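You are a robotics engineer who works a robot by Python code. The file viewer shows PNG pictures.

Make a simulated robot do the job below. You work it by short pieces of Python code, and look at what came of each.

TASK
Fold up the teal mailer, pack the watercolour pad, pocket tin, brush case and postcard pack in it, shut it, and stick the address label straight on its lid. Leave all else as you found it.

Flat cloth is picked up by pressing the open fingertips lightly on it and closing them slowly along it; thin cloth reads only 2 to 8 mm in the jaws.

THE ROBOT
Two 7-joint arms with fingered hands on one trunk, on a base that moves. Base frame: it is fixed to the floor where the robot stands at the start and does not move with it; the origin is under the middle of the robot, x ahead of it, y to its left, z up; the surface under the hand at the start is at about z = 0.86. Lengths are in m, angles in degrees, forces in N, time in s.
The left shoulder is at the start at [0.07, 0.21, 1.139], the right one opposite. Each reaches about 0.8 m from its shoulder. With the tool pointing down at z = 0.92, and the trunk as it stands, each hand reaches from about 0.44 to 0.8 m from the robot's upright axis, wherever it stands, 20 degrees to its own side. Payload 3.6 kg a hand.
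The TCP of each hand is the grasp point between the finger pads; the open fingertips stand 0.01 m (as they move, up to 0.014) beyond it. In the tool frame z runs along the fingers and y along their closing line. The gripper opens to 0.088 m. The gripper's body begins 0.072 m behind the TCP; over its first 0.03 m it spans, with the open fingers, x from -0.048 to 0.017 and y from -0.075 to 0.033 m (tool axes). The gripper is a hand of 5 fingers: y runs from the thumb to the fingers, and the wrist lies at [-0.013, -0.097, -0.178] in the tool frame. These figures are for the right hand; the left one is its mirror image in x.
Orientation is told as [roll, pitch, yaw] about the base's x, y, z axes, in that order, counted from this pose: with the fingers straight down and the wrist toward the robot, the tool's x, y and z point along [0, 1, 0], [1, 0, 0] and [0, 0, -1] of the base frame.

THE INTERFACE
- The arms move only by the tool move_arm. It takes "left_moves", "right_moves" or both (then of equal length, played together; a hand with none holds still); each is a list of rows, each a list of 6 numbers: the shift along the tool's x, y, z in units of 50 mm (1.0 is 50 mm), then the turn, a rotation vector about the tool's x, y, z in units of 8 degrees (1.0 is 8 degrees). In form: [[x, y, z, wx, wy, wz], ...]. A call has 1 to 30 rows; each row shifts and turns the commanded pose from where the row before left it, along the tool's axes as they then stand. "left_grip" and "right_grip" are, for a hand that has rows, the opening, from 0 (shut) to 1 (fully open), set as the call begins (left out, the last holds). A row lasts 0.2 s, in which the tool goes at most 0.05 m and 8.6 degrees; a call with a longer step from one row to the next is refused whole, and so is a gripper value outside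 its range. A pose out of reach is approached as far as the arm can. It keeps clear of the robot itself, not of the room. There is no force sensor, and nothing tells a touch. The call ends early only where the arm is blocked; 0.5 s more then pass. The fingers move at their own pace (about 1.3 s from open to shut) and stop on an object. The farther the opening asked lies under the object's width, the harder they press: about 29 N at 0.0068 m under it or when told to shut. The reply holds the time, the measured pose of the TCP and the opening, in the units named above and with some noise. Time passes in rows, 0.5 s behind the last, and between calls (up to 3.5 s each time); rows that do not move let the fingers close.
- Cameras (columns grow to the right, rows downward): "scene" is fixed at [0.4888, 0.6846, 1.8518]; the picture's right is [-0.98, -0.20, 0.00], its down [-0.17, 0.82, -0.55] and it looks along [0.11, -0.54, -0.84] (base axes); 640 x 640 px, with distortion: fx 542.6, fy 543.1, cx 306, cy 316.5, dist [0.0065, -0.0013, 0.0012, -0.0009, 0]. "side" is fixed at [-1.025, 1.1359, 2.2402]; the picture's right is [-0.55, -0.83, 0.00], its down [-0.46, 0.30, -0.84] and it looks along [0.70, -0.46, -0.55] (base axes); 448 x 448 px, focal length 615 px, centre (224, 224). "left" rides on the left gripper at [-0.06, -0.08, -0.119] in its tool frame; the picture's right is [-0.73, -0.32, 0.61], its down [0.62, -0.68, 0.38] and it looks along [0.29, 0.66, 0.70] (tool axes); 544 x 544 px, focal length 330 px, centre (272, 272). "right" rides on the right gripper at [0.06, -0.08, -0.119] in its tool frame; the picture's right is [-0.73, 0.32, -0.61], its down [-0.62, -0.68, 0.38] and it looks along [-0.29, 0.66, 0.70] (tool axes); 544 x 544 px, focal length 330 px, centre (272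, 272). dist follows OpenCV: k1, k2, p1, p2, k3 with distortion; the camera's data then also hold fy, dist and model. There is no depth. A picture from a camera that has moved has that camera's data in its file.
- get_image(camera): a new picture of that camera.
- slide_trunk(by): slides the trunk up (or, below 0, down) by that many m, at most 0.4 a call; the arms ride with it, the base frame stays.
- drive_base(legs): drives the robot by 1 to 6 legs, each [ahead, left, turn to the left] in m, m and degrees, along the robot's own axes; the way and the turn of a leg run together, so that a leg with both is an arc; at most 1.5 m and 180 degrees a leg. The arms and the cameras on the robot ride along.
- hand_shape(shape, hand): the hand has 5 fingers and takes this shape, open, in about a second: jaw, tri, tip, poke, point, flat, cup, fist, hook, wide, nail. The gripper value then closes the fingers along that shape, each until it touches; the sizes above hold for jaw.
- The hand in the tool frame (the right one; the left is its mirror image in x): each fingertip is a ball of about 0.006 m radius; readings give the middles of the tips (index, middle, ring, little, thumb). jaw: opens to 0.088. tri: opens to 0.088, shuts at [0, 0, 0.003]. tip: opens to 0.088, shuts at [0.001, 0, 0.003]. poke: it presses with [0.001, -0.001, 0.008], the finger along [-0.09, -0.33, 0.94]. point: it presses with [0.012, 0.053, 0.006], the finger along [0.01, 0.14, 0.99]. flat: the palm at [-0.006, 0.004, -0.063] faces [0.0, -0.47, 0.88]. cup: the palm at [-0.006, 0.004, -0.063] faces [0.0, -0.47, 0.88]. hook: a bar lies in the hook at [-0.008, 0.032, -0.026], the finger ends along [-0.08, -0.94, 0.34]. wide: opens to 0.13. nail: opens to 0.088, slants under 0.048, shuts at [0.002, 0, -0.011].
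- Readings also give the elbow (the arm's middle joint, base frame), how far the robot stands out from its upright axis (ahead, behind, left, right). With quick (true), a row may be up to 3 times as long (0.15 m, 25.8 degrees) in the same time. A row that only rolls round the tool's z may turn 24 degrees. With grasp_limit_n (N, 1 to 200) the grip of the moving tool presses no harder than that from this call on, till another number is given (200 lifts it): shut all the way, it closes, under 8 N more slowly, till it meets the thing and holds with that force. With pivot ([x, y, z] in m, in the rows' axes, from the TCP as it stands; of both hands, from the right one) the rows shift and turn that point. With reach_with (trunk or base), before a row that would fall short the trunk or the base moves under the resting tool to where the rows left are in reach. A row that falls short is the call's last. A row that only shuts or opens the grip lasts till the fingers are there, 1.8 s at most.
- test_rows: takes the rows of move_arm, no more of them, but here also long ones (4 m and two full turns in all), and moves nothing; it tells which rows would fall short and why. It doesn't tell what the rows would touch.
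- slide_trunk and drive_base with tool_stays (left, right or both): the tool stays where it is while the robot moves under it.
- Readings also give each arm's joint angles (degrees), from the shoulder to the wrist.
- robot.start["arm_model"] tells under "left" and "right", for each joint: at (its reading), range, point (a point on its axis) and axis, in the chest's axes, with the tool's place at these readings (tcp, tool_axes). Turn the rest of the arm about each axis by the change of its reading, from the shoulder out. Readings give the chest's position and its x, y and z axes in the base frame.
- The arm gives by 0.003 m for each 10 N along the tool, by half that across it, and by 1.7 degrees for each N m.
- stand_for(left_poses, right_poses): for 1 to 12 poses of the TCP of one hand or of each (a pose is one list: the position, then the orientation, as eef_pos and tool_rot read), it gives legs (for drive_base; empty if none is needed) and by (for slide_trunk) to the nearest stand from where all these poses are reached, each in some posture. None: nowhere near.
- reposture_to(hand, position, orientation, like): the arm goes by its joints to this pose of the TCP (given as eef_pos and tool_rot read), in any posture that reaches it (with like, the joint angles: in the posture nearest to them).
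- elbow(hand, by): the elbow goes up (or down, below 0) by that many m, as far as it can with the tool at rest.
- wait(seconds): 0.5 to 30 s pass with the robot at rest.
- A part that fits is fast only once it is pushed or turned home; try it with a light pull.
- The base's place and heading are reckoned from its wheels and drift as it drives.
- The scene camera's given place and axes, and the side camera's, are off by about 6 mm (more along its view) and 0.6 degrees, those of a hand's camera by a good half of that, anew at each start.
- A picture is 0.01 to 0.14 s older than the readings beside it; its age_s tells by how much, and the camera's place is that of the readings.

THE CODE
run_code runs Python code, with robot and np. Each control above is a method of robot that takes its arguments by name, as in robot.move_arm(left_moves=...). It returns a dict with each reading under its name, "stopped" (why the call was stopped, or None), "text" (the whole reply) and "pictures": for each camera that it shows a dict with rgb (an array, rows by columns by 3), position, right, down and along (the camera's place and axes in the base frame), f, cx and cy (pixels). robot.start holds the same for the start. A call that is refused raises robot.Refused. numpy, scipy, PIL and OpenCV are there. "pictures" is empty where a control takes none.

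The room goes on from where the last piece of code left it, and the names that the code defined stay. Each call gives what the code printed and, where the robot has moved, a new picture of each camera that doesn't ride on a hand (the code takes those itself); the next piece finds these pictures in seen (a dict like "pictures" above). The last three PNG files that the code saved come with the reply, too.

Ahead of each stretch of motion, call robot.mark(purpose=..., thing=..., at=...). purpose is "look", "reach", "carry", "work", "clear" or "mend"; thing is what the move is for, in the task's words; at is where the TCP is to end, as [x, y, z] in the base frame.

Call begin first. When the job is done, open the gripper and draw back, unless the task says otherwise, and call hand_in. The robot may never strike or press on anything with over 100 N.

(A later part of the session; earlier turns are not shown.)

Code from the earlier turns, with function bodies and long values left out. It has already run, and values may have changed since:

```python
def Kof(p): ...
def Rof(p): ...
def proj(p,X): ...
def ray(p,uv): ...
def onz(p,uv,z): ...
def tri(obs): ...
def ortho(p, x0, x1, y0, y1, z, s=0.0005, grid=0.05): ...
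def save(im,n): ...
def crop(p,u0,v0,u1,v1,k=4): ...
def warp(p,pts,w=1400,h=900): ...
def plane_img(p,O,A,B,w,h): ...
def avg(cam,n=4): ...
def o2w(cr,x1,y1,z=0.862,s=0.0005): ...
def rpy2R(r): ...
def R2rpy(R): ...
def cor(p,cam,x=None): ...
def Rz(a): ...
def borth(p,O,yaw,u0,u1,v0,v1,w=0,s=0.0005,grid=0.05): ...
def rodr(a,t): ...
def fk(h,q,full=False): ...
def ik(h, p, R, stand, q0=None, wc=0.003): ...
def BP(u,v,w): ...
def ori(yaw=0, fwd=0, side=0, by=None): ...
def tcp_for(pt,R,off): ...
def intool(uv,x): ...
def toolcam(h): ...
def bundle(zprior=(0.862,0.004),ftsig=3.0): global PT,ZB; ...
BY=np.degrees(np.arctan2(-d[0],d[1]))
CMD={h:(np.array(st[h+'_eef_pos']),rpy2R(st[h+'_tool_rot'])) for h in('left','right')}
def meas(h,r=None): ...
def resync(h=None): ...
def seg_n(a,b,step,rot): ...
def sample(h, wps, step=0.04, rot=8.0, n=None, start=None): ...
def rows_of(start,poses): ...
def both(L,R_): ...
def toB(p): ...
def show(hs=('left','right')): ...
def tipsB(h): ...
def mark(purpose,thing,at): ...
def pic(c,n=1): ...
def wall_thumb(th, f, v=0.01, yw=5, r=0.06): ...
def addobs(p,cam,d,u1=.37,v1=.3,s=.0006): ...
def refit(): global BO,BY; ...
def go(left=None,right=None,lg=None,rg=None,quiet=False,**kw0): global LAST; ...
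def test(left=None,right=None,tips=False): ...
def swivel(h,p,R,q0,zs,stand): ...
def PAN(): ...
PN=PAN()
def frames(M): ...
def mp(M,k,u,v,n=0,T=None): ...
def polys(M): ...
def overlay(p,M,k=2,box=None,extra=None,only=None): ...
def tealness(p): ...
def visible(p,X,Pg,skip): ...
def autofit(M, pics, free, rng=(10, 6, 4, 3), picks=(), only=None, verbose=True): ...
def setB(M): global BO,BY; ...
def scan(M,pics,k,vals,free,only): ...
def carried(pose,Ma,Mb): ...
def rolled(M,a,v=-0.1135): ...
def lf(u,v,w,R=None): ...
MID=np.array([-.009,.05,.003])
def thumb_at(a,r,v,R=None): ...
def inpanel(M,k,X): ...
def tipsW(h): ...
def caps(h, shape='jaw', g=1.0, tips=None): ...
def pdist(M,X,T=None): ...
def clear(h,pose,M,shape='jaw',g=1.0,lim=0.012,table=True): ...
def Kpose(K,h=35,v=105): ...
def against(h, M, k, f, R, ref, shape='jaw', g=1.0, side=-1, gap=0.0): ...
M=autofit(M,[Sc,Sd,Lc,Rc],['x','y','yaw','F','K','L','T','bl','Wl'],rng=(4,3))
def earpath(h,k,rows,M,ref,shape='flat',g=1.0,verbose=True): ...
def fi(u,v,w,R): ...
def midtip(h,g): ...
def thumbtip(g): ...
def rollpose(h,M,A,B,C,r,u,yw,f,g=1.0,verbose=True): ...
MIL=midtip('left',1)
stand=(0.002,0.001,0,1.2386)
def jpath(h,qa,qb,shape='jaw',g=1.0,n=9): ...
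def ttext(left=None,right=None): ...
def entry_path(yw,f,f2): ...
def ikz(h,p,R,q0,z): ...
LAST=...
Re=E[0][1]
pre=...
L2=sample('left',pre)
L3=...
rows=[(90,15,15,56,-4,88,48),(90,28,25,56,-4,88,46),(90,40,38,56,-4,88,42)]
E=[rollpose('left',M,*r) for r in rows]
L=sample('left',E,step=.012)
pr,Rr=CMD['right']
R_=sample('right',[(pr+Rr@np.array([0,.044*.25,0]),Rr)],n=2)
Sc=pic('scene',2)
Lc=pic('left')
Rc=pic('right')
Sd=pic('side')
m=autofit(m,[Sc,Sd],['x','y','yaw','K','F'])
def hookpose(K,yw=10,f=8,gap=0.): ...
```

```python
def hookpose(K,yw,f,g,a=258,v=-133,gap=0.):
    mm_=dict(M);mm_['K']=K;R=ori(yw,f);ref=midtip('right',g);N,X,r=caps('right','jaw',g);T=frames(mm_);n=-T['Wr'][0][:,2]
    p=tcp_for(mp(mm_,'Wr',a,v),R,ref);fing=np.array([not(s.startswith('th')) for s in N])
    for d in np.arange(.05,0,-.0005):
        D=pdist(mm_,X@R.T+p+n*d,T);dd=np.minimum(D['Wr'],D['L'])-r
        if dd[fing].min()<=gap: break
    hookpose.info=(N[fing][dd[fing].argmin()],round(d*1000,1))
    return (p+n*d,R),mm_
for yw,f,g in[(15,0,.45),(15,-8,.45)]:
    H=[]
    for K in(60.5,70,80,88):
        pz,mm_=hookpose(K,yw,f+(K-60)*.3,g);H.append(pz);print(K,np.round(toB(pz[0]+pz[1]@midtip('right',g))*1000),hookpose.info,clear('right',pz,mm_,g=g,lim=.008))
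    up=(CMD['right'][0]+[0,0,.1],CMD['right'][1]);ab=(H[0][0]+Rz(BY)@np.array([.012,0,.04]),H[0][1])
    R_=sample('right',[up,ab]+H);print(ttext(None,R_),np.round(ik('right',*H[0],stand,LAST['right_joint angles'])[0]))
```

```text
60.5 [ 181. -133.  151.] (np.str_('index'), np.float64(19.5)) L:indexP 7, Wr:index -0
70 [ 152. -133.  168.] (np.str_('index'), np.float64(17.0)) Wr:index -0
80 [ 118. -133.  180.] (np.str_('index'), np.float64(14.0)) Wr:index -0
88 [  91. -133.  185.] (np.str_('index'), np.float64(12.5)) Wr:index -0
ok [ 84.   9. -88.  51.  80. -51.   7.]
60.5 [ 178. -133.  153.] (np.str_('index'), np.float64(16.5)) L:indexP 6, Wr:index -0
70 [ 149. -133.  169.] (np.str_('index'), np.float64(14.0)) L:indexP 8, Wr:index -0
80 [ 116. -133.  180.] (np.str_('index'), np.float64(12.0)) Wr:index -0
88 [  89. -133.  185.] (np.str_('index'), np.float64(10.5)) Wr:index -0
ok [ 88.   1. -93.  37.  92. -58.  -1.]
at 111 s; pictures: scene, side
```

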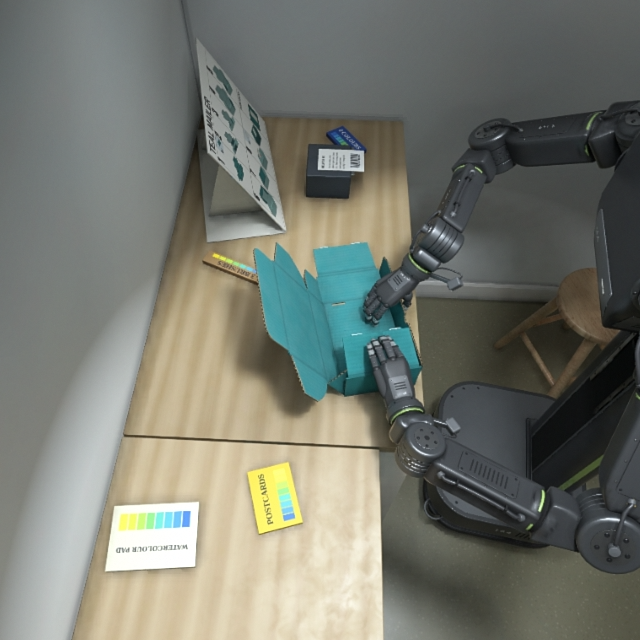

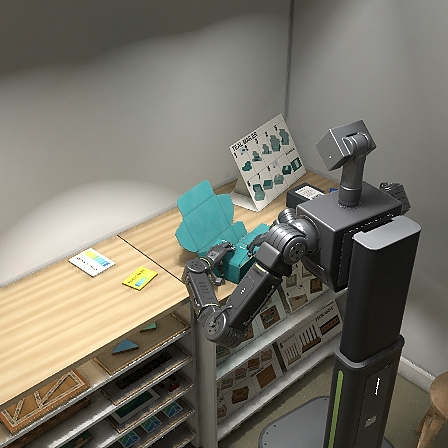

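```python
print(np.round(tipsB('right')*1000))
yw,f,g=15,-3,.45
H=[hookpose(K,yw,f+(K-60)*.3,g,a=255,v=-139)[0] for K in(60.5,70,80,88)]
pr,Rr=CMD['right'];Ub=Rz(BY)
R1=sample('right',[(pr+Ub@[0,0,.009],Rr,.009),(pr+Ub@[-.015,0,.016],Rr,.016),(pr+Ub@[-.02,-.005,.085],Rr,.035),(pr+Ub@[0.0,-.03,.13],Rr,.04)])
ab=(H[0][0]+Ub@[.010,0,.040],H[0][1]);mid=(H[0][0]+Ub@[-.06,0,.045],H[0][1])
R2=sample('right',[mid,ab],start=R1[-1])
M['F']=78
print([clear('right',q,M,g=.75,lim=.005) for q in R1],[clear('right',q,M,g=g,lim=.006) for q in R2])
mark('reach','teal mailer lid',H[0][0])
if test(None,R1+R2) and go(None,R1,quiet=True): go(None,sample('right',[mid,ab]),rg=g);show(['left'])
Sc=pic('scene',2);Lc=pic('left');Rc=pic('right');Sd=pic('side')
m=autofit(M,[Sc,Sd],['x','y','yaw','K','F','L'])
save(np.hstack([overlay(Sc,m,3,(260,250,441,431),only=['base','F','K']),overlay(Lc,m,1,only=['base','F','Al']),overlay(Rc,m,1)]),'c1.png')
```

```text
[[-37. -39.   5.]
 [-34. -53.   6.]
 [-36. -68.   9.]
 [-30. -80.  19.]
 [-80. -58.   6.]]
['base:middle 3, F:thenar 0, table:middle 4', '', '', '', '', ''] ['', '', '', '', '', '', '']
right B [ 162.  -135.7  193.4] err mm [ 0.9  1.2 -0.1] deg [ 0.1  0.2 -0. ] w 0.0398 q [82, 4, -69, 44, 70, -64, 0]
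t 116.8 chest [0.0024, 0.0025, 1.2394] stopped None
left B [-14.3  93.5  66.1] err mm [-0.4 -1.7 -0.1] deg [-0.3 -0.1 -0.4] w 0.0783 q [-3, 41, -8, 106, 113, -52, -77]
t 116.8 chest [0.0024, 0.0025, 1.2394] stopped None
{'x': np.float64(0.4882), 'y': np.float64(0.0809), 'yaw': np.float64(22.1), 'K': np.float64(61.0), 'F': np.float64(89.2), 'L': np.float64(-0.4)} n {'base': 21, 'F': 29, 'K': 8, 'L': 7, 'T': 51, 'Wl': 48, 'bl': 7, 'Al': 27, 'Cl': 10, 'Wr': 42, 'br': 21, 'fr': 14, 'Cr': 54, 'Ar': 2} med 0.26
Traceback (most recent call last):
  File "code67", line 15, in <module>
    save(np.hstack([overlay(Sc,m,3,(260,250,441,431),only=['base','F','K']),overlay(Lc,m,1,only=['base','F','Al']),overlay(Rc,m,1)]),'c1.png')
         ~~~~~~~~~^^^^^^^^^^^^^^^^^^^^^^^^^^^^^^^^^^^^^^^^^^^^^^^^^^^^^^^^^^^^^^^^^^^^^^^^^^^^^^^^^^^^^^^^^^^^^^^^^^^^^^^^^^^^^^^^^^
ValueError: all the input array dimensions except for the concatenation axis must match exactly, but along dimension 0, the array at index 0 has size 543 and the array at index 1 has size 544
at 118 s; pictures: scene, side
```

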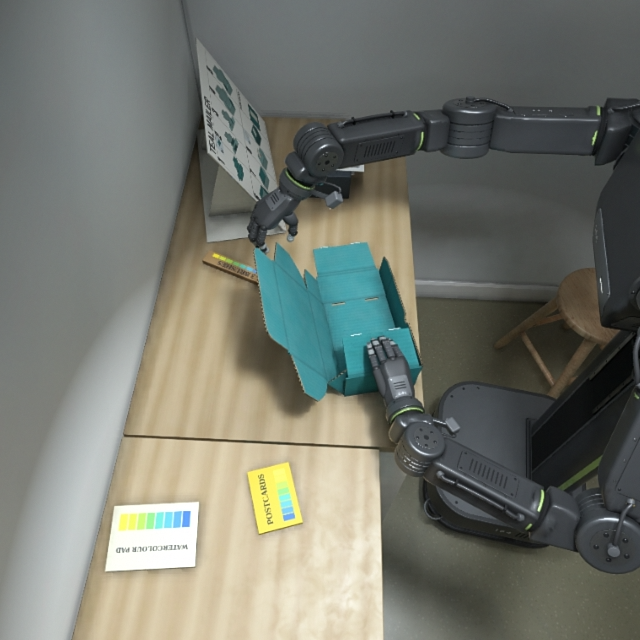

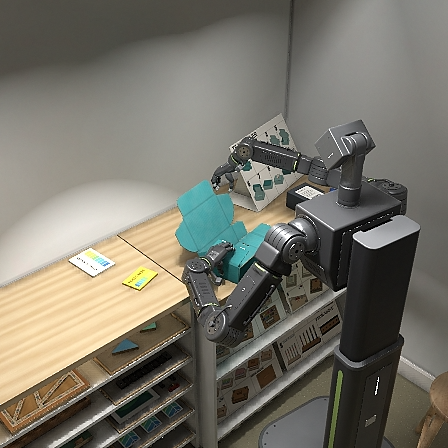

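```python
def hs(*ims):
    H=max(i.shape[0] for i in ims);return np.hstack([np.pad(i,((0,H-i.shape[0]),(0,0),(0,0))) for i in ims])
M.update(x=m['x'],y=m['y'],yaw=m['yaw'],K=61,F=89);setB(M)
H=[hookpose(K,yw,f+(K-60)*.3,g,a=255,v=-139)[0] for K in(61,70,80,90)]
R_=sample('right',[(H[0][0]+Rz(BY)@[.006,0,0],H[0][1],.02)]+[h+(.014,) for h in H])
mark('work','teal mailer lid',H[-1][0])
if test(None,R_): go(None,R_);show(['left'])
Sc=pic('scene',2);Lc=pic('left');Rc=pic('right');Sd=pic('side')
m=dict(M);m.update(K=84,L=4,bl=98)
m=autofit(m,[Sc,Sd],['x','y','yaw','K','F','L'])
save(hs(overlay(Sc,m,3,(270,250,451,431),only=['base','F','K','L']),overlay(Lc,m,1,only=['base','F','Al']),overlay(Rc,m,1)),'c1.png')
```

```text
right B [  56.  -137.   182.2] err mm [ 0.4  0.  -0.2] deg [-0.2 -0.3 -0.2] w 0.0397 q [73, 30, -72, 95, 57, -62, 27]
t 121.0 chest [0.0018, 0.0006, 1.2359] stopped None
left B [-15.8  94.6  67.4] err mm [-1.3 -0.7  1.2] deg [-0.3 -0.2 -0.4] w 0.0789 q [-3, 41, -8, 106, 113, -52, -77]
t 121.0 chest [0.0018, 0.0006, 1.2359] stopped None
{'x': np.float64(0.4736), 'y': np.float64(0.0741), 'yaw': np.float64(11.8), 'K': np.float64(60.9), 'F': np.float64(88.6), 'L': np.float64(29.8)} n {'base': 22, 'F': 31, 'K': 13, 'L': 10, 'T': 37, 'Wl': 27, 'bl': 11, 'Al': 27, 'Cl': 10, 'Wr': 17, 'br': 17, 'fr': 13, 'Cr': 40, 'Ar': 2, 'Br': 1} med 0.28
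at 122 s; pictures: scene, side, c1.png
```

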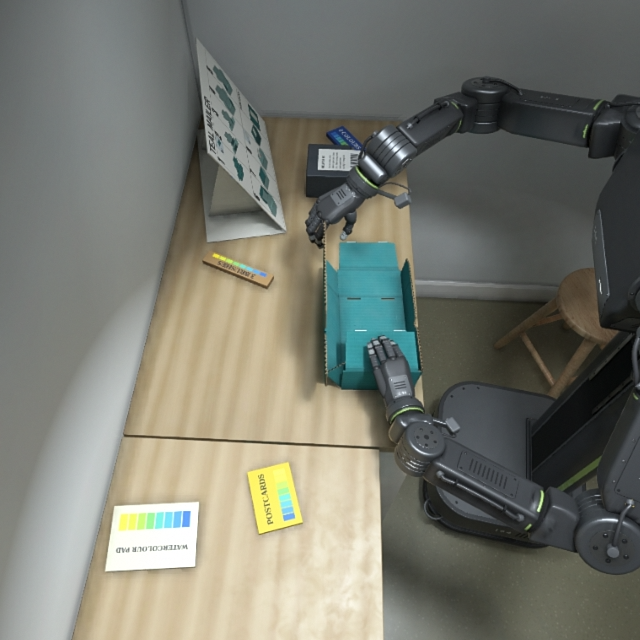

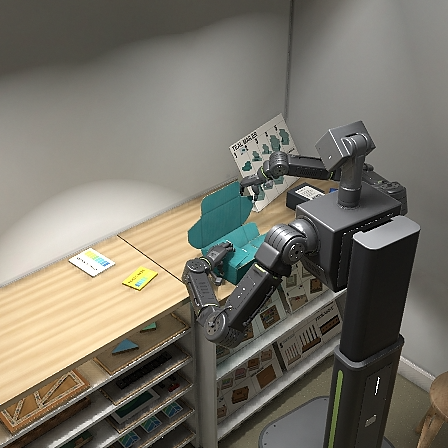

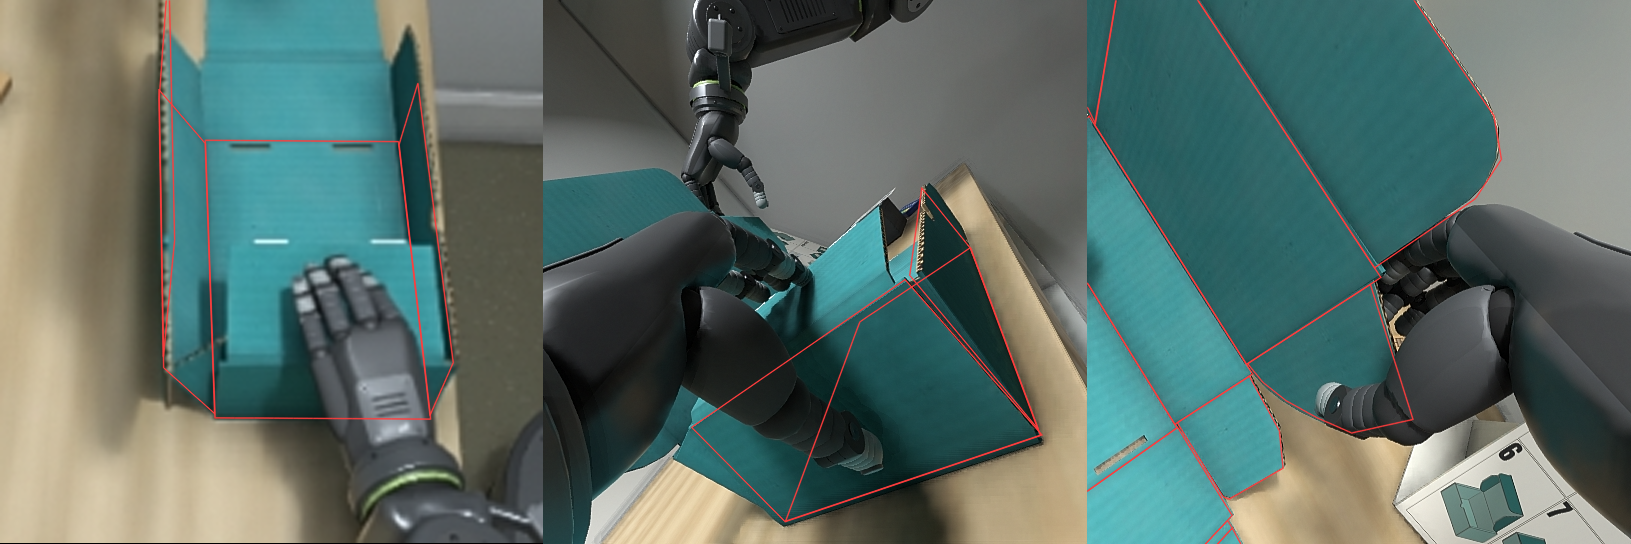

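```python
M.update({k:m[k] for k in('x','y','yaw','K','F','L')});setB(M)
print(np.round(tipsB('left')*1000),np.round(tipsB('right')*1000))
pl,Rl=CMD['left'];Ub=Rz(BY)
L=sample('left',[(pl+Ub@[0,.003,.008],Rl),(pl+Ub@[0,.008,.017],Rl)],n=4)
mark('mend','teal mailer left side wall',L[-1][0])
if test(L): go(L)
Sc=pic('scene',2);Lc=pic('left');Rc=pic('right');Sd=pic('side')
m=dict(M);m.update(K=72,L=15,bl=92)
m=autofit(m,[Sc,Sd,Rc],['x','y','yaw','K','F','L'])
save(hs(overlay(Sc,m,3,(270,250,451,431),only=['base','F','K','L']),overlay(Lc,m,1,only=['base','F','Al']),overlay(Rc,m,1)),'c1.png')
```

```text
[[-16.  60.  94.]
 [ -0.  57.  99.]
 [ 13.  62. 102.]
 [ 23.  77. 112.]
 [-24. 129.  33.]] [[ 116. -105.  181.]
 [ 123. -119.  181.]
 [ 128. -131.  185.]
 [ 134. -143.  195.]
 [  72. -133.  178.]]
left B [-16.4 102.8  82.3] err mm [-0.8 -0.1 -0.9] deg [ 0.1 -0.  -0.1] w 0.079 q [-4, 43, -7, 108, 114, -52, -74]
t 124.0 chest [0.0028, 0.0008, 1.2367] stopped None
{'x': np.float64(0.4697), 'y': np.float64(0.0745), 'yaw': np.float64(12.6), 'K': np.float64(62.9), 'F': np.float64(82.1), 'L': np.float64(23.1)} n {'base': 22, 'F': 28, 'K': 33, 'L': 52, 'T': 51, 'Wl': 37, 'bl': 4, 'fl': 4, 'Al': 24, 'Wr': 42, 'br': 30, 'fr': 5, 'Cr': 40, 'Ar': 4} med 0.54
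at 125 s; pictures: scene, side, c1.png
```

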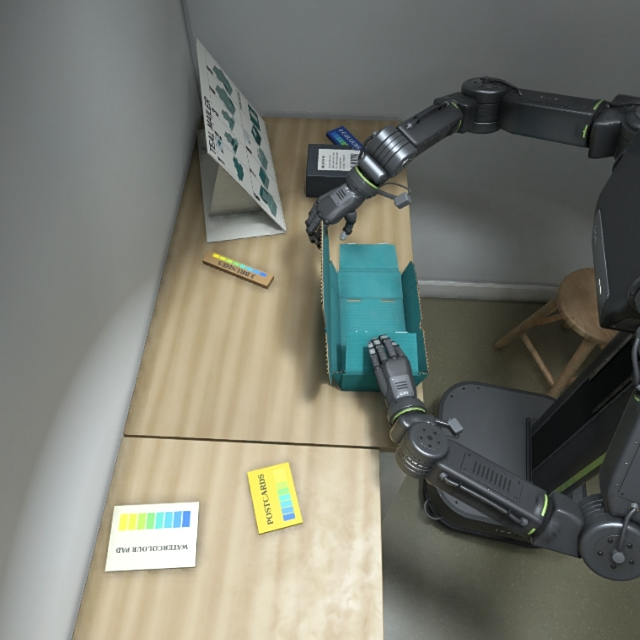

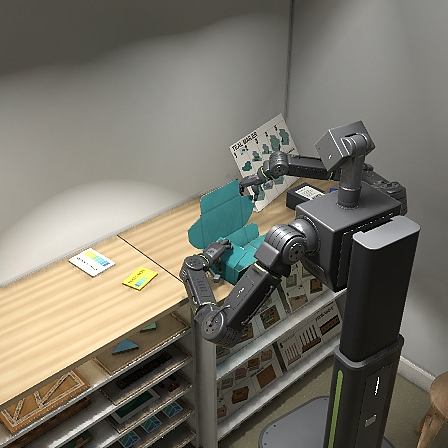

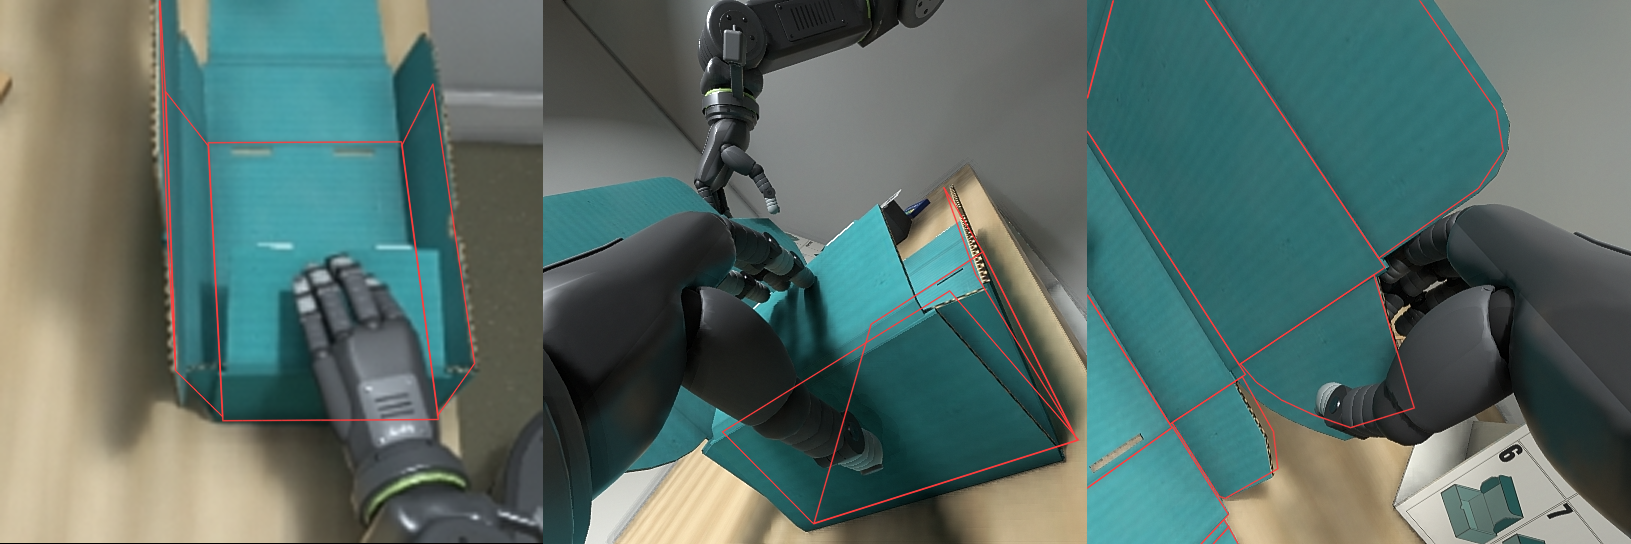

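```python
m.update(K=67,L=15,F=77,Bl=25,Cl=35,fl=90,bl=90)
m=autofit(m,[Sc,Sd,Lc,Rc],['x','y','z','yaw','roll','pitch','K','F','L','Al','Cl','Wr'],rng=(8,6,4,3))
print(inpanel(m,'Cl',tipsW('left')),inpanel(m,'Wr',tipsW('right')))
save(hs(overlay(Sc,m,3,(270,250,451,431)),overlay(Lc,m,1,only=['base','F','Al','Cl','fl']),overlay(Rc,m,1)),'c1.png')
save(hs(crop(Sc,315,325,435,405,7),crop(Sd,185,175,285,290,5)),'c2.png')
```

```text
{'x': np.float64(0.4738), 'y': np.float64(0.0759), 'z': np.float64(0.8597), 'yaw': np.float64(11.4), 'roll': np.float64(-0.8), 'pitch': np.float64(0.0), 'K': np.float64(70.8), 'F': np.float64(77.5), 'L': np.float64(14.0), 'Al': np.float64(81.9), 'Cl': np.float64(-32.7), 'Wr': np.float64(3.3)} n {'base': 39, 'F': 30, 'K': 18, 'L': 62, 'T': 57, 'Wl': 37, 'bl': 4, 'fl': 5, 'Al': 54, 'Cl': 2, 'Wr': 47, 'br': 34, 'fr': 5, 'Cr': 53, 'Ar': 4} med 0.44
[[-15.7 208.9  61.3]
 [ -0.5 215.4  67.9]
 [ 12.9 219.1  63.4]
 [ 22.3 233.3  52.3]
 [-25.3 173.5 -20.3]] [[ 260.5 -106.8  -10.8]
 [ 260.5 -119.1  -17.1]
 [ 264.5 -131.   -22.9]
 [ 275.3 -142.7  -28.8]
 [ 252.3 -136.6   32.2]]
at 125 s; pictures: c1.png, c2.png
```

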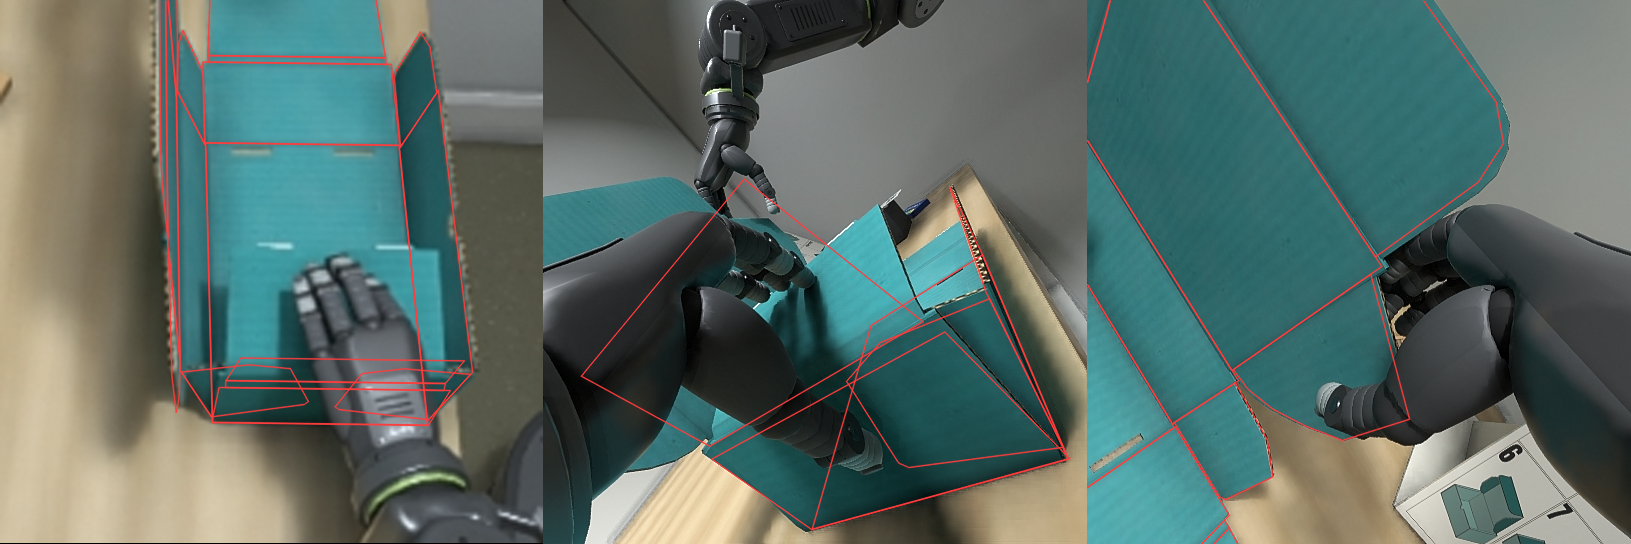

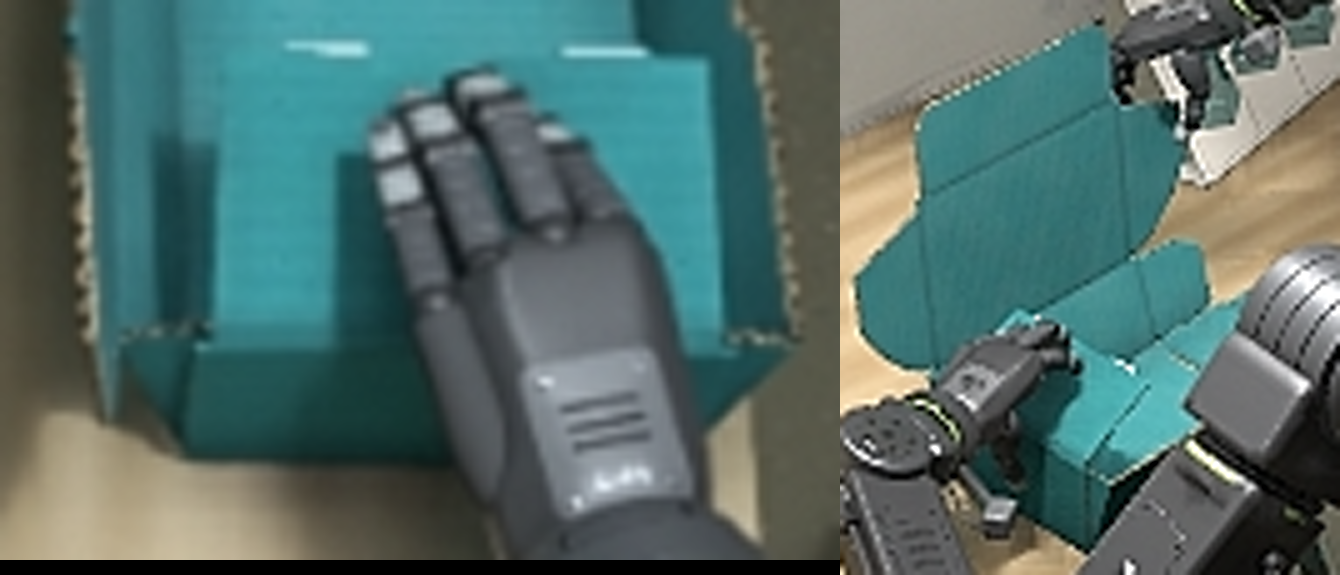

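```python
M.update({k:m[k] for k in('x','y','yaw','K','F','L')});M.update(Al=86,Bl=25,Cl=35,fl=88,bl=88);setB(M)
cur=inpanel(M,'Wr',CMD['right'][0]+CMD['right'][1]@midtip('right',g));print(cur,np.round(R2rpy(CMD['right'][1]),1))
H=[]
for K,Ld,fw in((80,20,10),(90,26,16)):
    M_=dict(M);M_.update(K=K,L=Ld);R=ori(18,fw)
    pz=(tcp_for(mp(M_,'Wr',cur[0]-2,cur[1]+3+(K-80)*.2,-13),R,midtip('right',g)),R);H.append(pz)
    print(np.round(toB(pz[0])*1000),clear('right',pz,M_,g=g,lim=.008),'|',clear('left',CMD['left'],M_,lim=.01))
R_=sample('right',H,step=.012,rot=4)
mark('work','teal mailer lid',H[-1][0])
if test(None,R_): go(None,R_);show(['left'])
Sc=pic('scene',2);Lc=pic('left');Rc=pic('right');Sd=pic('side')
m=dict(M);m.update(K=86,L=26)
m=autofit(m,[Sc,Sd,Rc],['x','y','yaw','K','F','L'],only=[k for k in PN if k not in('Bl','Cl')])
save(hs(overlay(Sc,m,3,(280,235,461,416),only=['base','F','K','L','T','Wl','Ar','Cr']),overlay(Lc,m,1,only=['base','F','Al']),overlay(Rc,m,1)),'c1.png')
```

```text
[ 261.  -119.1  -15.6] [ 0.  -6.  37.1]
[  51. -116.  184.] L:index 1, T:indexP 0, Wr:index 1 | Cl:middle -6
[   7. -113.  176.] L:index 2, T:palm 5, Wr:index 2 | Cl:middle -6
right B [   7.1 -112.4  175.5] err mm [-0.3  1.  -0.7] deg [ 0.2 -0.2  0.1] w 0.0399 q [63, 41, -71, 124, 32, -67, 54]
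t 128.7 chest [0.0031, -0.0, 1.2388] stopped None
left B [-17.8 100.5  82.4] err mm [-0.9 -0.5 -0.8] deg [ 0.1 -0.  -0.1] w 0.079 q [-4, 43, -7, 108, 114, -52, -75]
t 128.7 chest [0.0031, -0.0, 1.2388] stopped None
{'x': np.float64(0.4577), 'y': np.float64(0.0789), 'yaw': np.float64(3.4), 'K': np.float64(87.6), 'F': np.float64(77.8), 'L': np.float64(16.9)} n {'base': 24, 'F': 33, 'K': 40, 'L': 41, 'Wl': 36, 'bl': 12, 'fl': 6, 'Al': 35, 'Wr': 32, 'br': 33, 'Cr': 9, 'T': 35, 'Ar': 6} med 0.26
at 130 s; pictures: scene, side, c1.png
```

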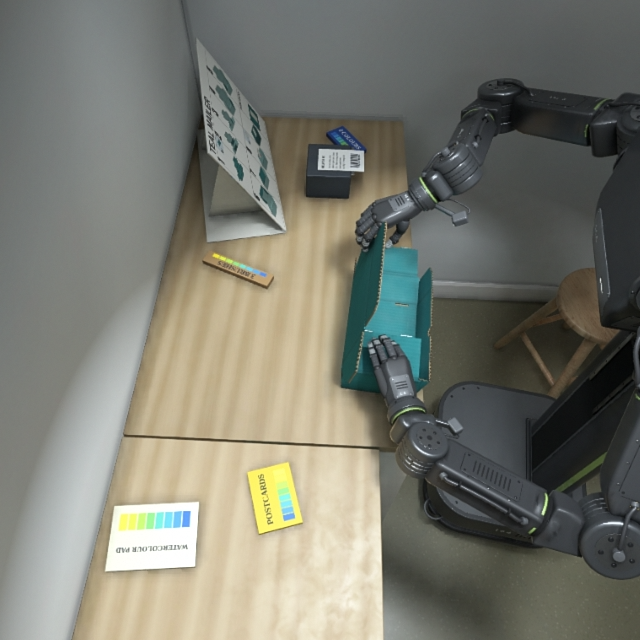

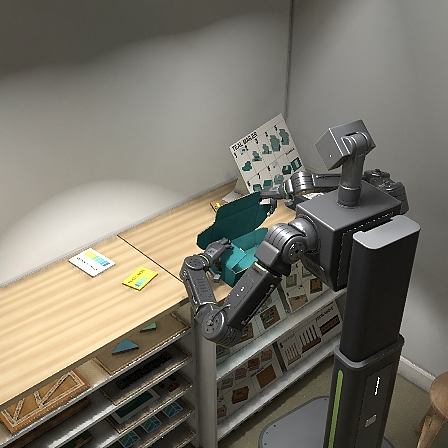

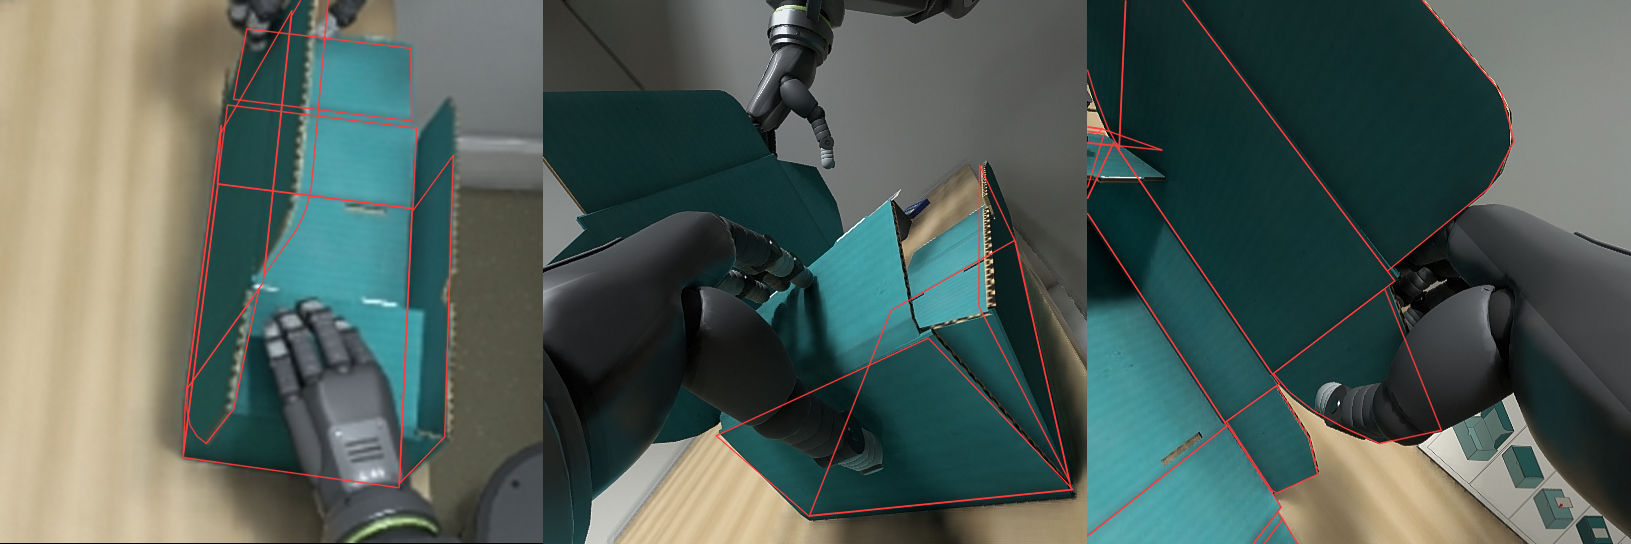

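```python
M.update({k:m[k] for k in('x','y','yaw','K','F','L')});setB(M);print(np.round(tipsB('left')*1000))
def wedge(h,M,psi,r,u,yw,g,gap=0.0,B=None,verbose=True):
    # fingertips on the inner wall at total fold psi, thumb 'gap' off the outer wall; the tilt follows from the opening
    n='l' if h=='left' else 'r';sv=1 if h=='left' else -1
    m=dict(M);B=min(psi*.42,80) if B is None else B;m.update({'A'+n:90,'B'+n:B,'C'+n:psi-B,'b'+n:90,'f'+n:90})
    X=mp(m,'C'+n,u,sv*(195.3+r),-7);best=None
    for f in np.arange(-10,55,.5):
        R=ori(-sv*yw,f);p=tcp_for(X,R,midtip(h,g));t=toB(p+R@thumbtip(g));e=sv*t[1]-(.1207+gap)
        if f>-1 and (best is None or abs(e)<best[0]): best=(abs(e),f,p,R,t)
    _,f,p,R,t=best
    if verbose: print(psi,'f',f,'mid',np.round(toB(X)*1000),'th',np.round(t*1000),clear(h,(p,R),m,'jaw',g,lim=.005,table=False))
    return (p,R)
E1=[wedge('left',M,*a) for a in[(75,54,0,74,.75,.012),(95,54,0,79,.75,.006),(115,54,0,84,.75,.006)]]
E2=[wedge('left',M,*a) for a in[(128,53,0,85,.5,0.0),(143,52,0,86,.5,.004)]]
E3=[wedge('left',M,*a) for a in[(165,50,0,87,.25,0.001)]]
E4=[wedge('left',M,*a) for a in[(180,49,0,87,.1,0.0)]]
print(ttext(sample('left',E1+E2+E3+E4,step=.012)))
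```

```text
[[ -9.  61. 106.]
 [  6.  59. 114.]
 [ 19.  66. 116.]
 [ 26.  82. 127.]
 [-28. 128.  48.]]
75 f 1.0 mid [  0.  60. 101.] th [-30. 133. 101.] Cl:index 0
95 f 18.5 mid [ 0. 55. 82.] th [-23. 127.  58.] Cl:middle 0
115 f 25.5 mid [ 0. 57. 62.] th [-16. 127.  30.] Cl:middle 0
128 f 1.0 mid [-0. 62. 51.] th [-14. 118.  51.] fl:thumb 0, Al:thumb -3, Bl:thumb 0, Cl:middle 0
143 f 17.0 mid [ 0. 71. 40.] th [-13. 125.  25.] Al:thumb 4, Cl:middle 0
165 f 10.0 mid [ 0. 88. 30.] th [-11. 122.  25.] fl:thumb 4, Al:thumb 1, Bl:littleP 4, Cl:ring -0
180 f 17.0 mid [  0. 100.  27.] th [-10. 121.  21.] bl:little -1, fl:indexP 1, Al:littleP -3, Bl:indexP -7, Cl:indexP -7
ok
at 132 s; pictures: scene, side
```

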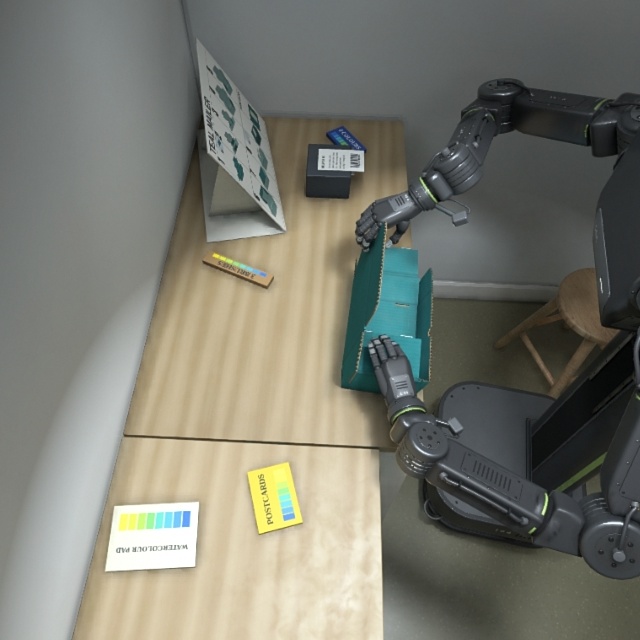

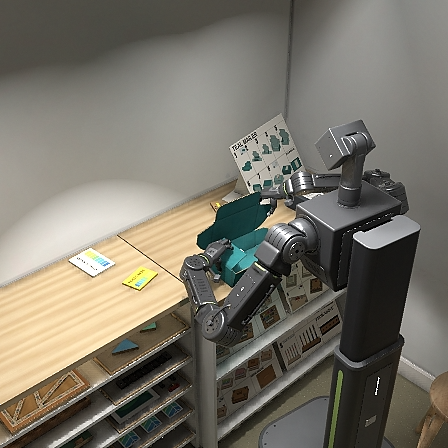

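```python
def wedge(h,M,psi,r,u,yw,g,f,B=None,verbose=True):
    n='l' if h=='left' else 'r';sv=1 if h=='left' else -1
    m=dict(M);B=min(psi*.42,80) if B is None else B;m.update({'A'+n:90,'B'+n:B,'C'+n:psi-B,'b'+n:90,'f'+n:90})
    X=mp(m,'C'+n,u,sv*(195.3+r),-7);R=ori(-sv*yw,f);p=tcp_for(X,R,midtip(h,g));t=toB(p+R@thumbtip(g))
    if verbose: print(psi,'mid',np.round(toB(X)*1000),'th',np.round(t*1000),clear(h,(p,R),m,'jaw',g,lim=.005,table=False))
    return (p,R)
E1=[wedge('left',M,*a) for a in[(78,55,5,74,1,42),(98,55,4,79,1,40)]]
L=sample('left',E1,step=.008)
mark('work','teal mailer left side wall',L[-1][0])
if test(L): go(L)
Sc=pic('scene',2);Lc=pic('left');Rc=pic('right');Sd=pic('side')
m=dict(M);m.update(Al=90,Bl=42,Cl=56)
m=autofit(m,[Sc,Sd,Rc],['x','y','yaw','K','F','L'],only=[k for k in PN if k not in('Bl','Cl')])
save(hs(overlay(Sc,m,5,(330,300,439,409),only=['base','F','K','Cl']),overlay(Lc,m,1,only=['base','F','Al','Cl']),overlay(Rc,m,1,only=['base','K','Cl'])),'c1.png')
```

```text
78 mid [ 5. 58. 98.] th [-25. 128.  33.] Cl:index -0
98 mid [ 4. 54. 79.] th [-20. 129.  16.] Cl:middle 0
left B [-13.7  90.5  48.9] err mm [-1.2 -1.2  0.1] deg [-0.2  0.1  0.2] w 0.0786 q [4, 40, -12, 96, 115, -63, -82]
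t 134.1 chest [0.0032, -0.0001, 1.2388] stopped None
{'x': np.float64(0.4552), 'y': np.float64(0.0799), 'yaw': np.float64(3.1), 'K': np.float64(87.8), 'F': np.float64(78.5), 'L': np.float64(15.8)} n {'base': 18, 'F': 34, 'K': 39, 'L': 41, 'Wl': 38, 'bl': 10, 'fl': 11, 'Al': 29, 'Wr': 36, 'br': 33, 'Cr': 9, 'T': 34, 'Ar': 6} med 0.27
at 135 s; pictures: scene, side, c1.png
```

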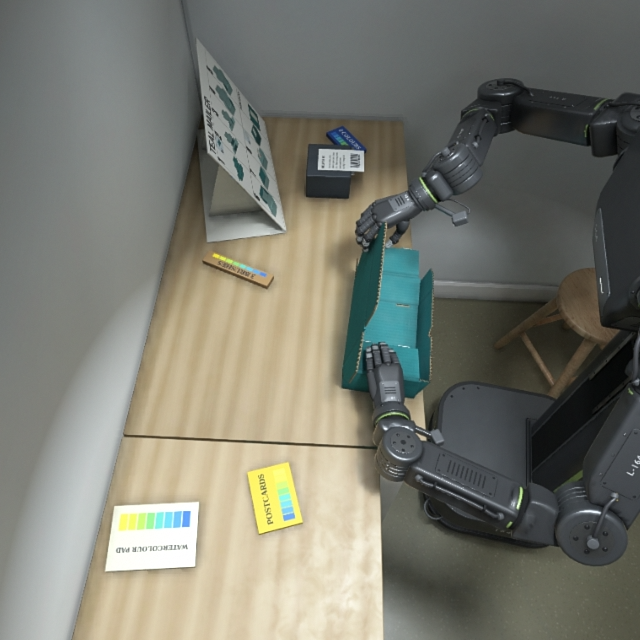

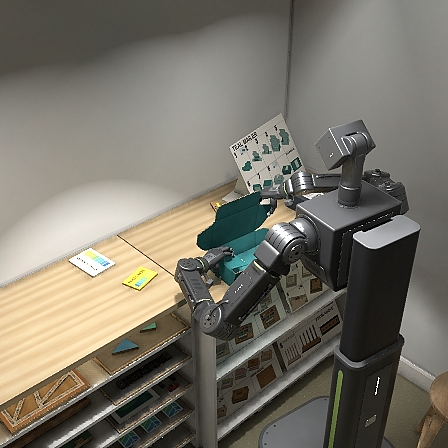

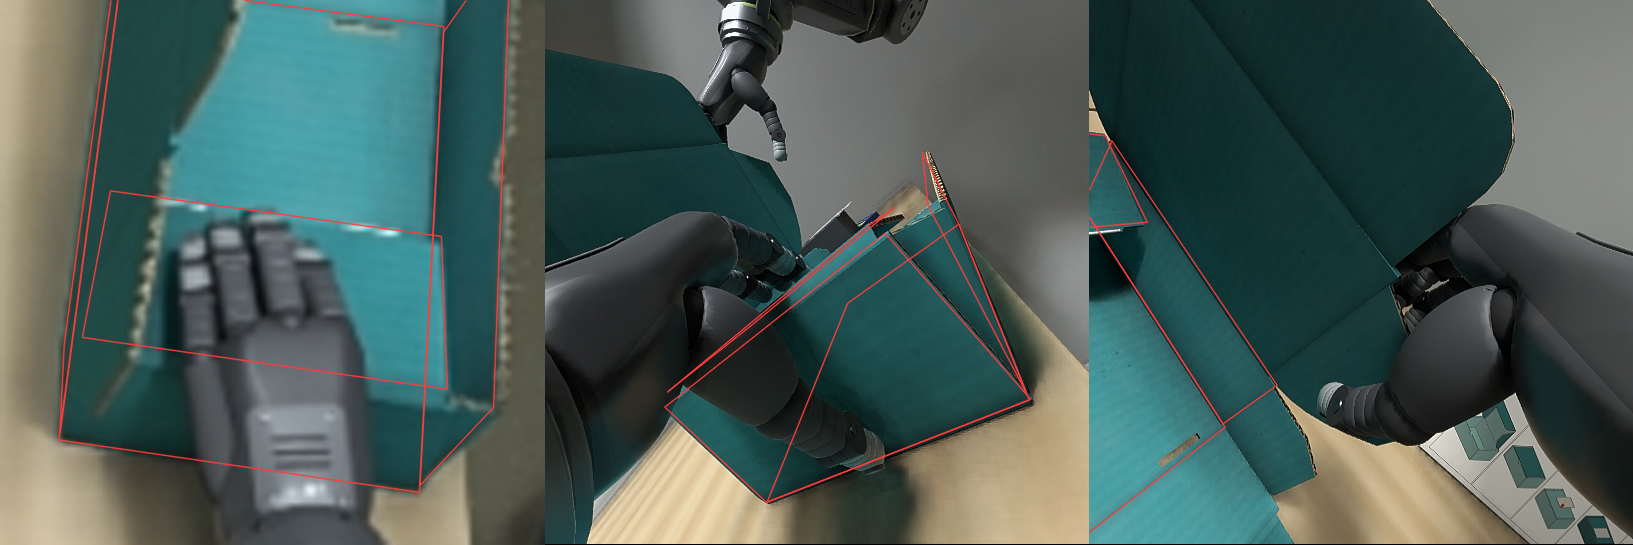

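```python
M.update({k:m[k] for k in('x','y','yaw','K','F','L')});setB(M)
E2=[wedge('left',M,*a) for a in[(112,53,4,82,.72,30),(124,53,4,85,.72,22)]]
L=sample('left',E2,step=.008,rot=5)
E3=[wedge('left',M,*a) for a in[(140,52,4,86,.45,15),(150,51,4,87,.45,9)]]
mark('work','teal mailer left side wall',E3[-1][0])
if test(L) and go(L,lg=.72):
    print(np.round(tipsB('left')*1000))
    L=sample('left',E3,step=.008,rot=5)
    if test(L): go(L,lg=.45)
print(np.round(tipsB('left')*1000))
Sc=pic('scene',2);Lc=pic('left');Rc=pic('right');Sd=pic('side')
m=dict(M);m.update(Al=90,Bl=63,Cl=87)
m=autofit(m,[Sc,Sd,Rc],['x','y','yaw','K','F','L'],only=[k for k in PN if k not in('Bl','Cl')])
save(hs(overlay(Sc,m,5,(330,300,439,409),only=['base','F','K','Cl']),overlay(Lc,m,1,only=['base','F','Al','Cl']),overlay(Rc,m,1,only=['base','K','Cl'])),'c1.png')
```

```text
112 mid [ 4. 57. 66.] th [-14. 121.  29.] fl:thumb 4, Al:thumb 1, Cl:middle 0
124 mid [ 4. 61. 55.] th [-11. 130.  28.] Cl:middle 0
140 mid [ 4. 69. 43.] th [ -9. 119.  30.] fl:thumb 2, Al:thumb -1, Cl:middle 0
150 mid [ 4. 76. 37.] th [ -8. 127.  30.] Cl:middle 0
left B [-7.6 95.3 47.9] err mm [ 0.5 -0.5  4.6] deg [-0.8 -0.3 -0.1] w 0.0663 q [15, 46, -22, 100, 102, -67, -69]
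t 137.1 chest [0.0014, -0.0005, 1.2393] stopped None
[[ -9.  53.  62.]
 [  6.  56.  61.]
 [ 18.  60.  63.]
 [ 31.  67.  74.]
 [-10. 122.  34.]]
left B [-5.  96.9 48.8] err mm [ 1.4 -4.9 13.1] deg [-2.4 -1.2  0. ] w 0.0672 q [22, 48, -29, 102, 93, -69, -61]
t 138.3 chest [-0.0013, -0.0017, 1.2404] stopped None
[[ -8.  50.  56.]
 [  6.  51.  56.]
 [ 21.  55.  58.]
 [ 32.  63.  69.]
 [ -6. 126.  40.]]
{'x': np.float64(0.4552), 'y': np.float64(0.0807), 'yaw': np.float64(3.0), 'K': np.float64(88.0), 'F': np.float64(79.0), 'L': np.float64(15.9)} n {'base': 12, 'F': 34, 'K': 40, 'L': 41, 'Wl': 24, 'bl': 11, 'fl': 8, 'Al': 28, 'Wr': 33, 'br': 32, 'Cr': 9, 'T': 35, 'Ar': 5} med 0.26
at 140 s; pictures: scene, side, c1.png
```

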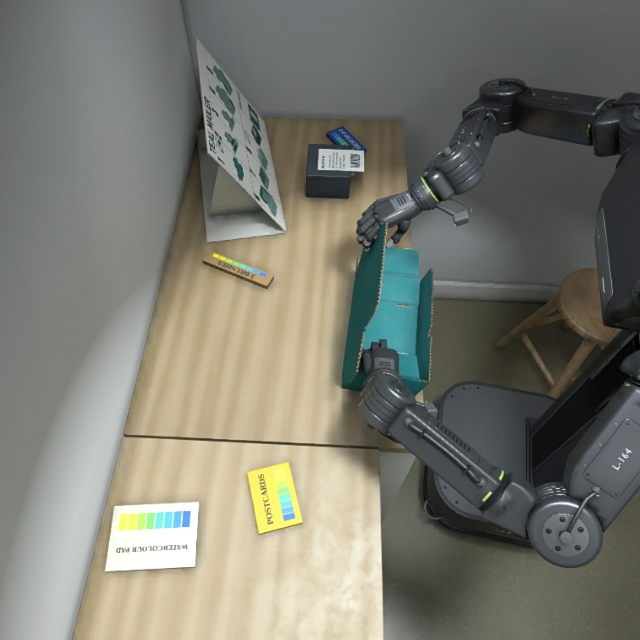

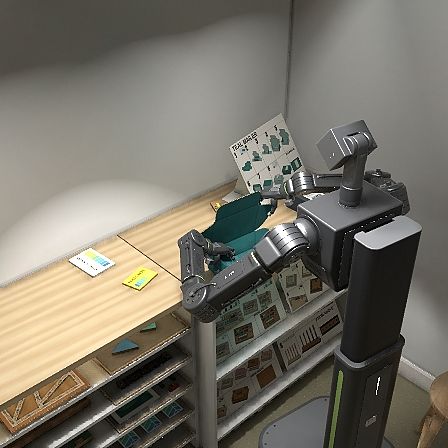

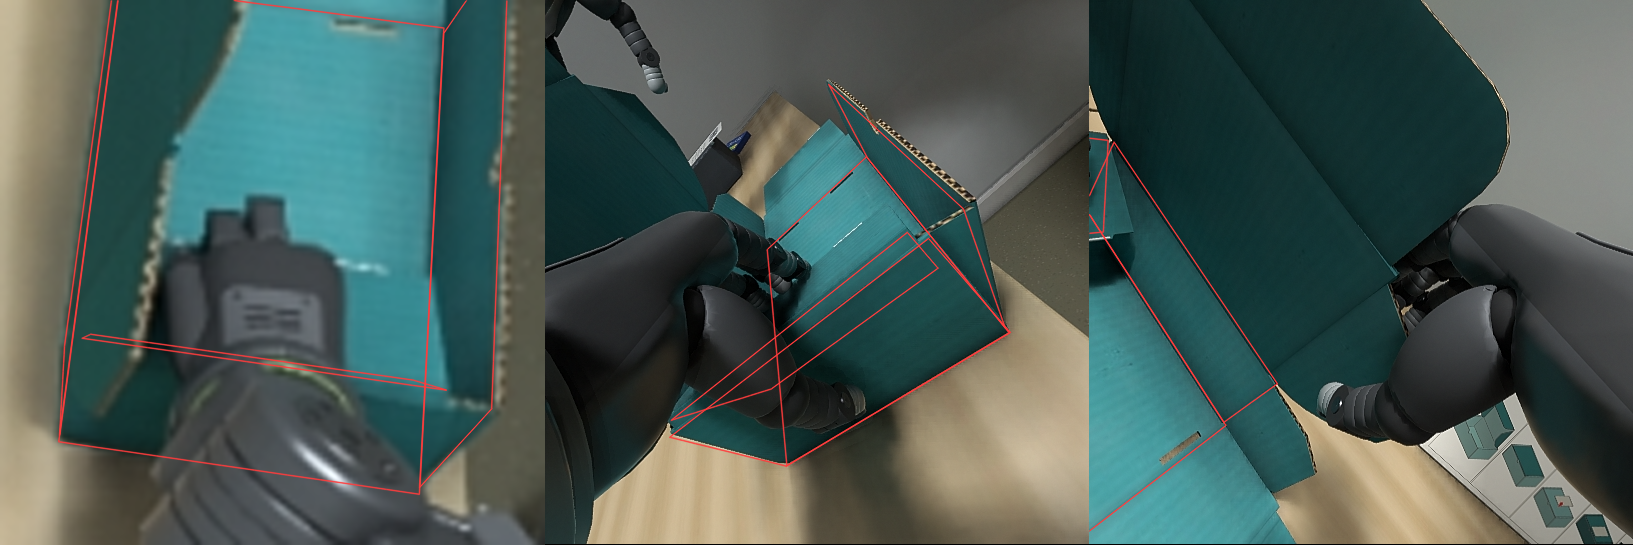

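```python
LcJ,RcJ,ScJ=Lc,Rc,Sc
pz=wedge('left',M,108,55,4,86,.76,24)
L=sample('left',[pz],step=.008)
mark('mend','teal mailer left side wall',pz[0])
if test(L): go(L,lg=.76)
print(np.round(tipsB('left')*1000))
Sc=pic('scene',2);Lc=pic('left',2);Rc=pic('right',2);Sd=pic('side')
save(hs(crop(LcJ,310,150,450,290,5),crop(RcJ,0,100,140,240,5)),'c1.png')
save(hs(crop(Lc,300,130,460,290,4),crop(ScJ,380,330,440,400,9)),'c2.png')
```

```text
108 mid [ 4. 55. 69.] th [-10. 127.  38.] Cl:middle 0
left B [-6.4 90.9 55.1] err mm [ 1.2 -0.2 -0.3] deg [ 0.1  0.  -0.2] w 0.0659 q [17, 47, -25, 99, 105, -66, -70]
t 141.1 chest [0.0019, 0.0001, 1.2402] stopped None
[[ -8.  53.  69.]
 [  6.  54.  69.]
 [ 19.  56.  71.]
 [ 31.  63.  82.]
 [ -9. 126.  36.]]
at 141 s; pictures: scene, side, c1.png, c2.png
```

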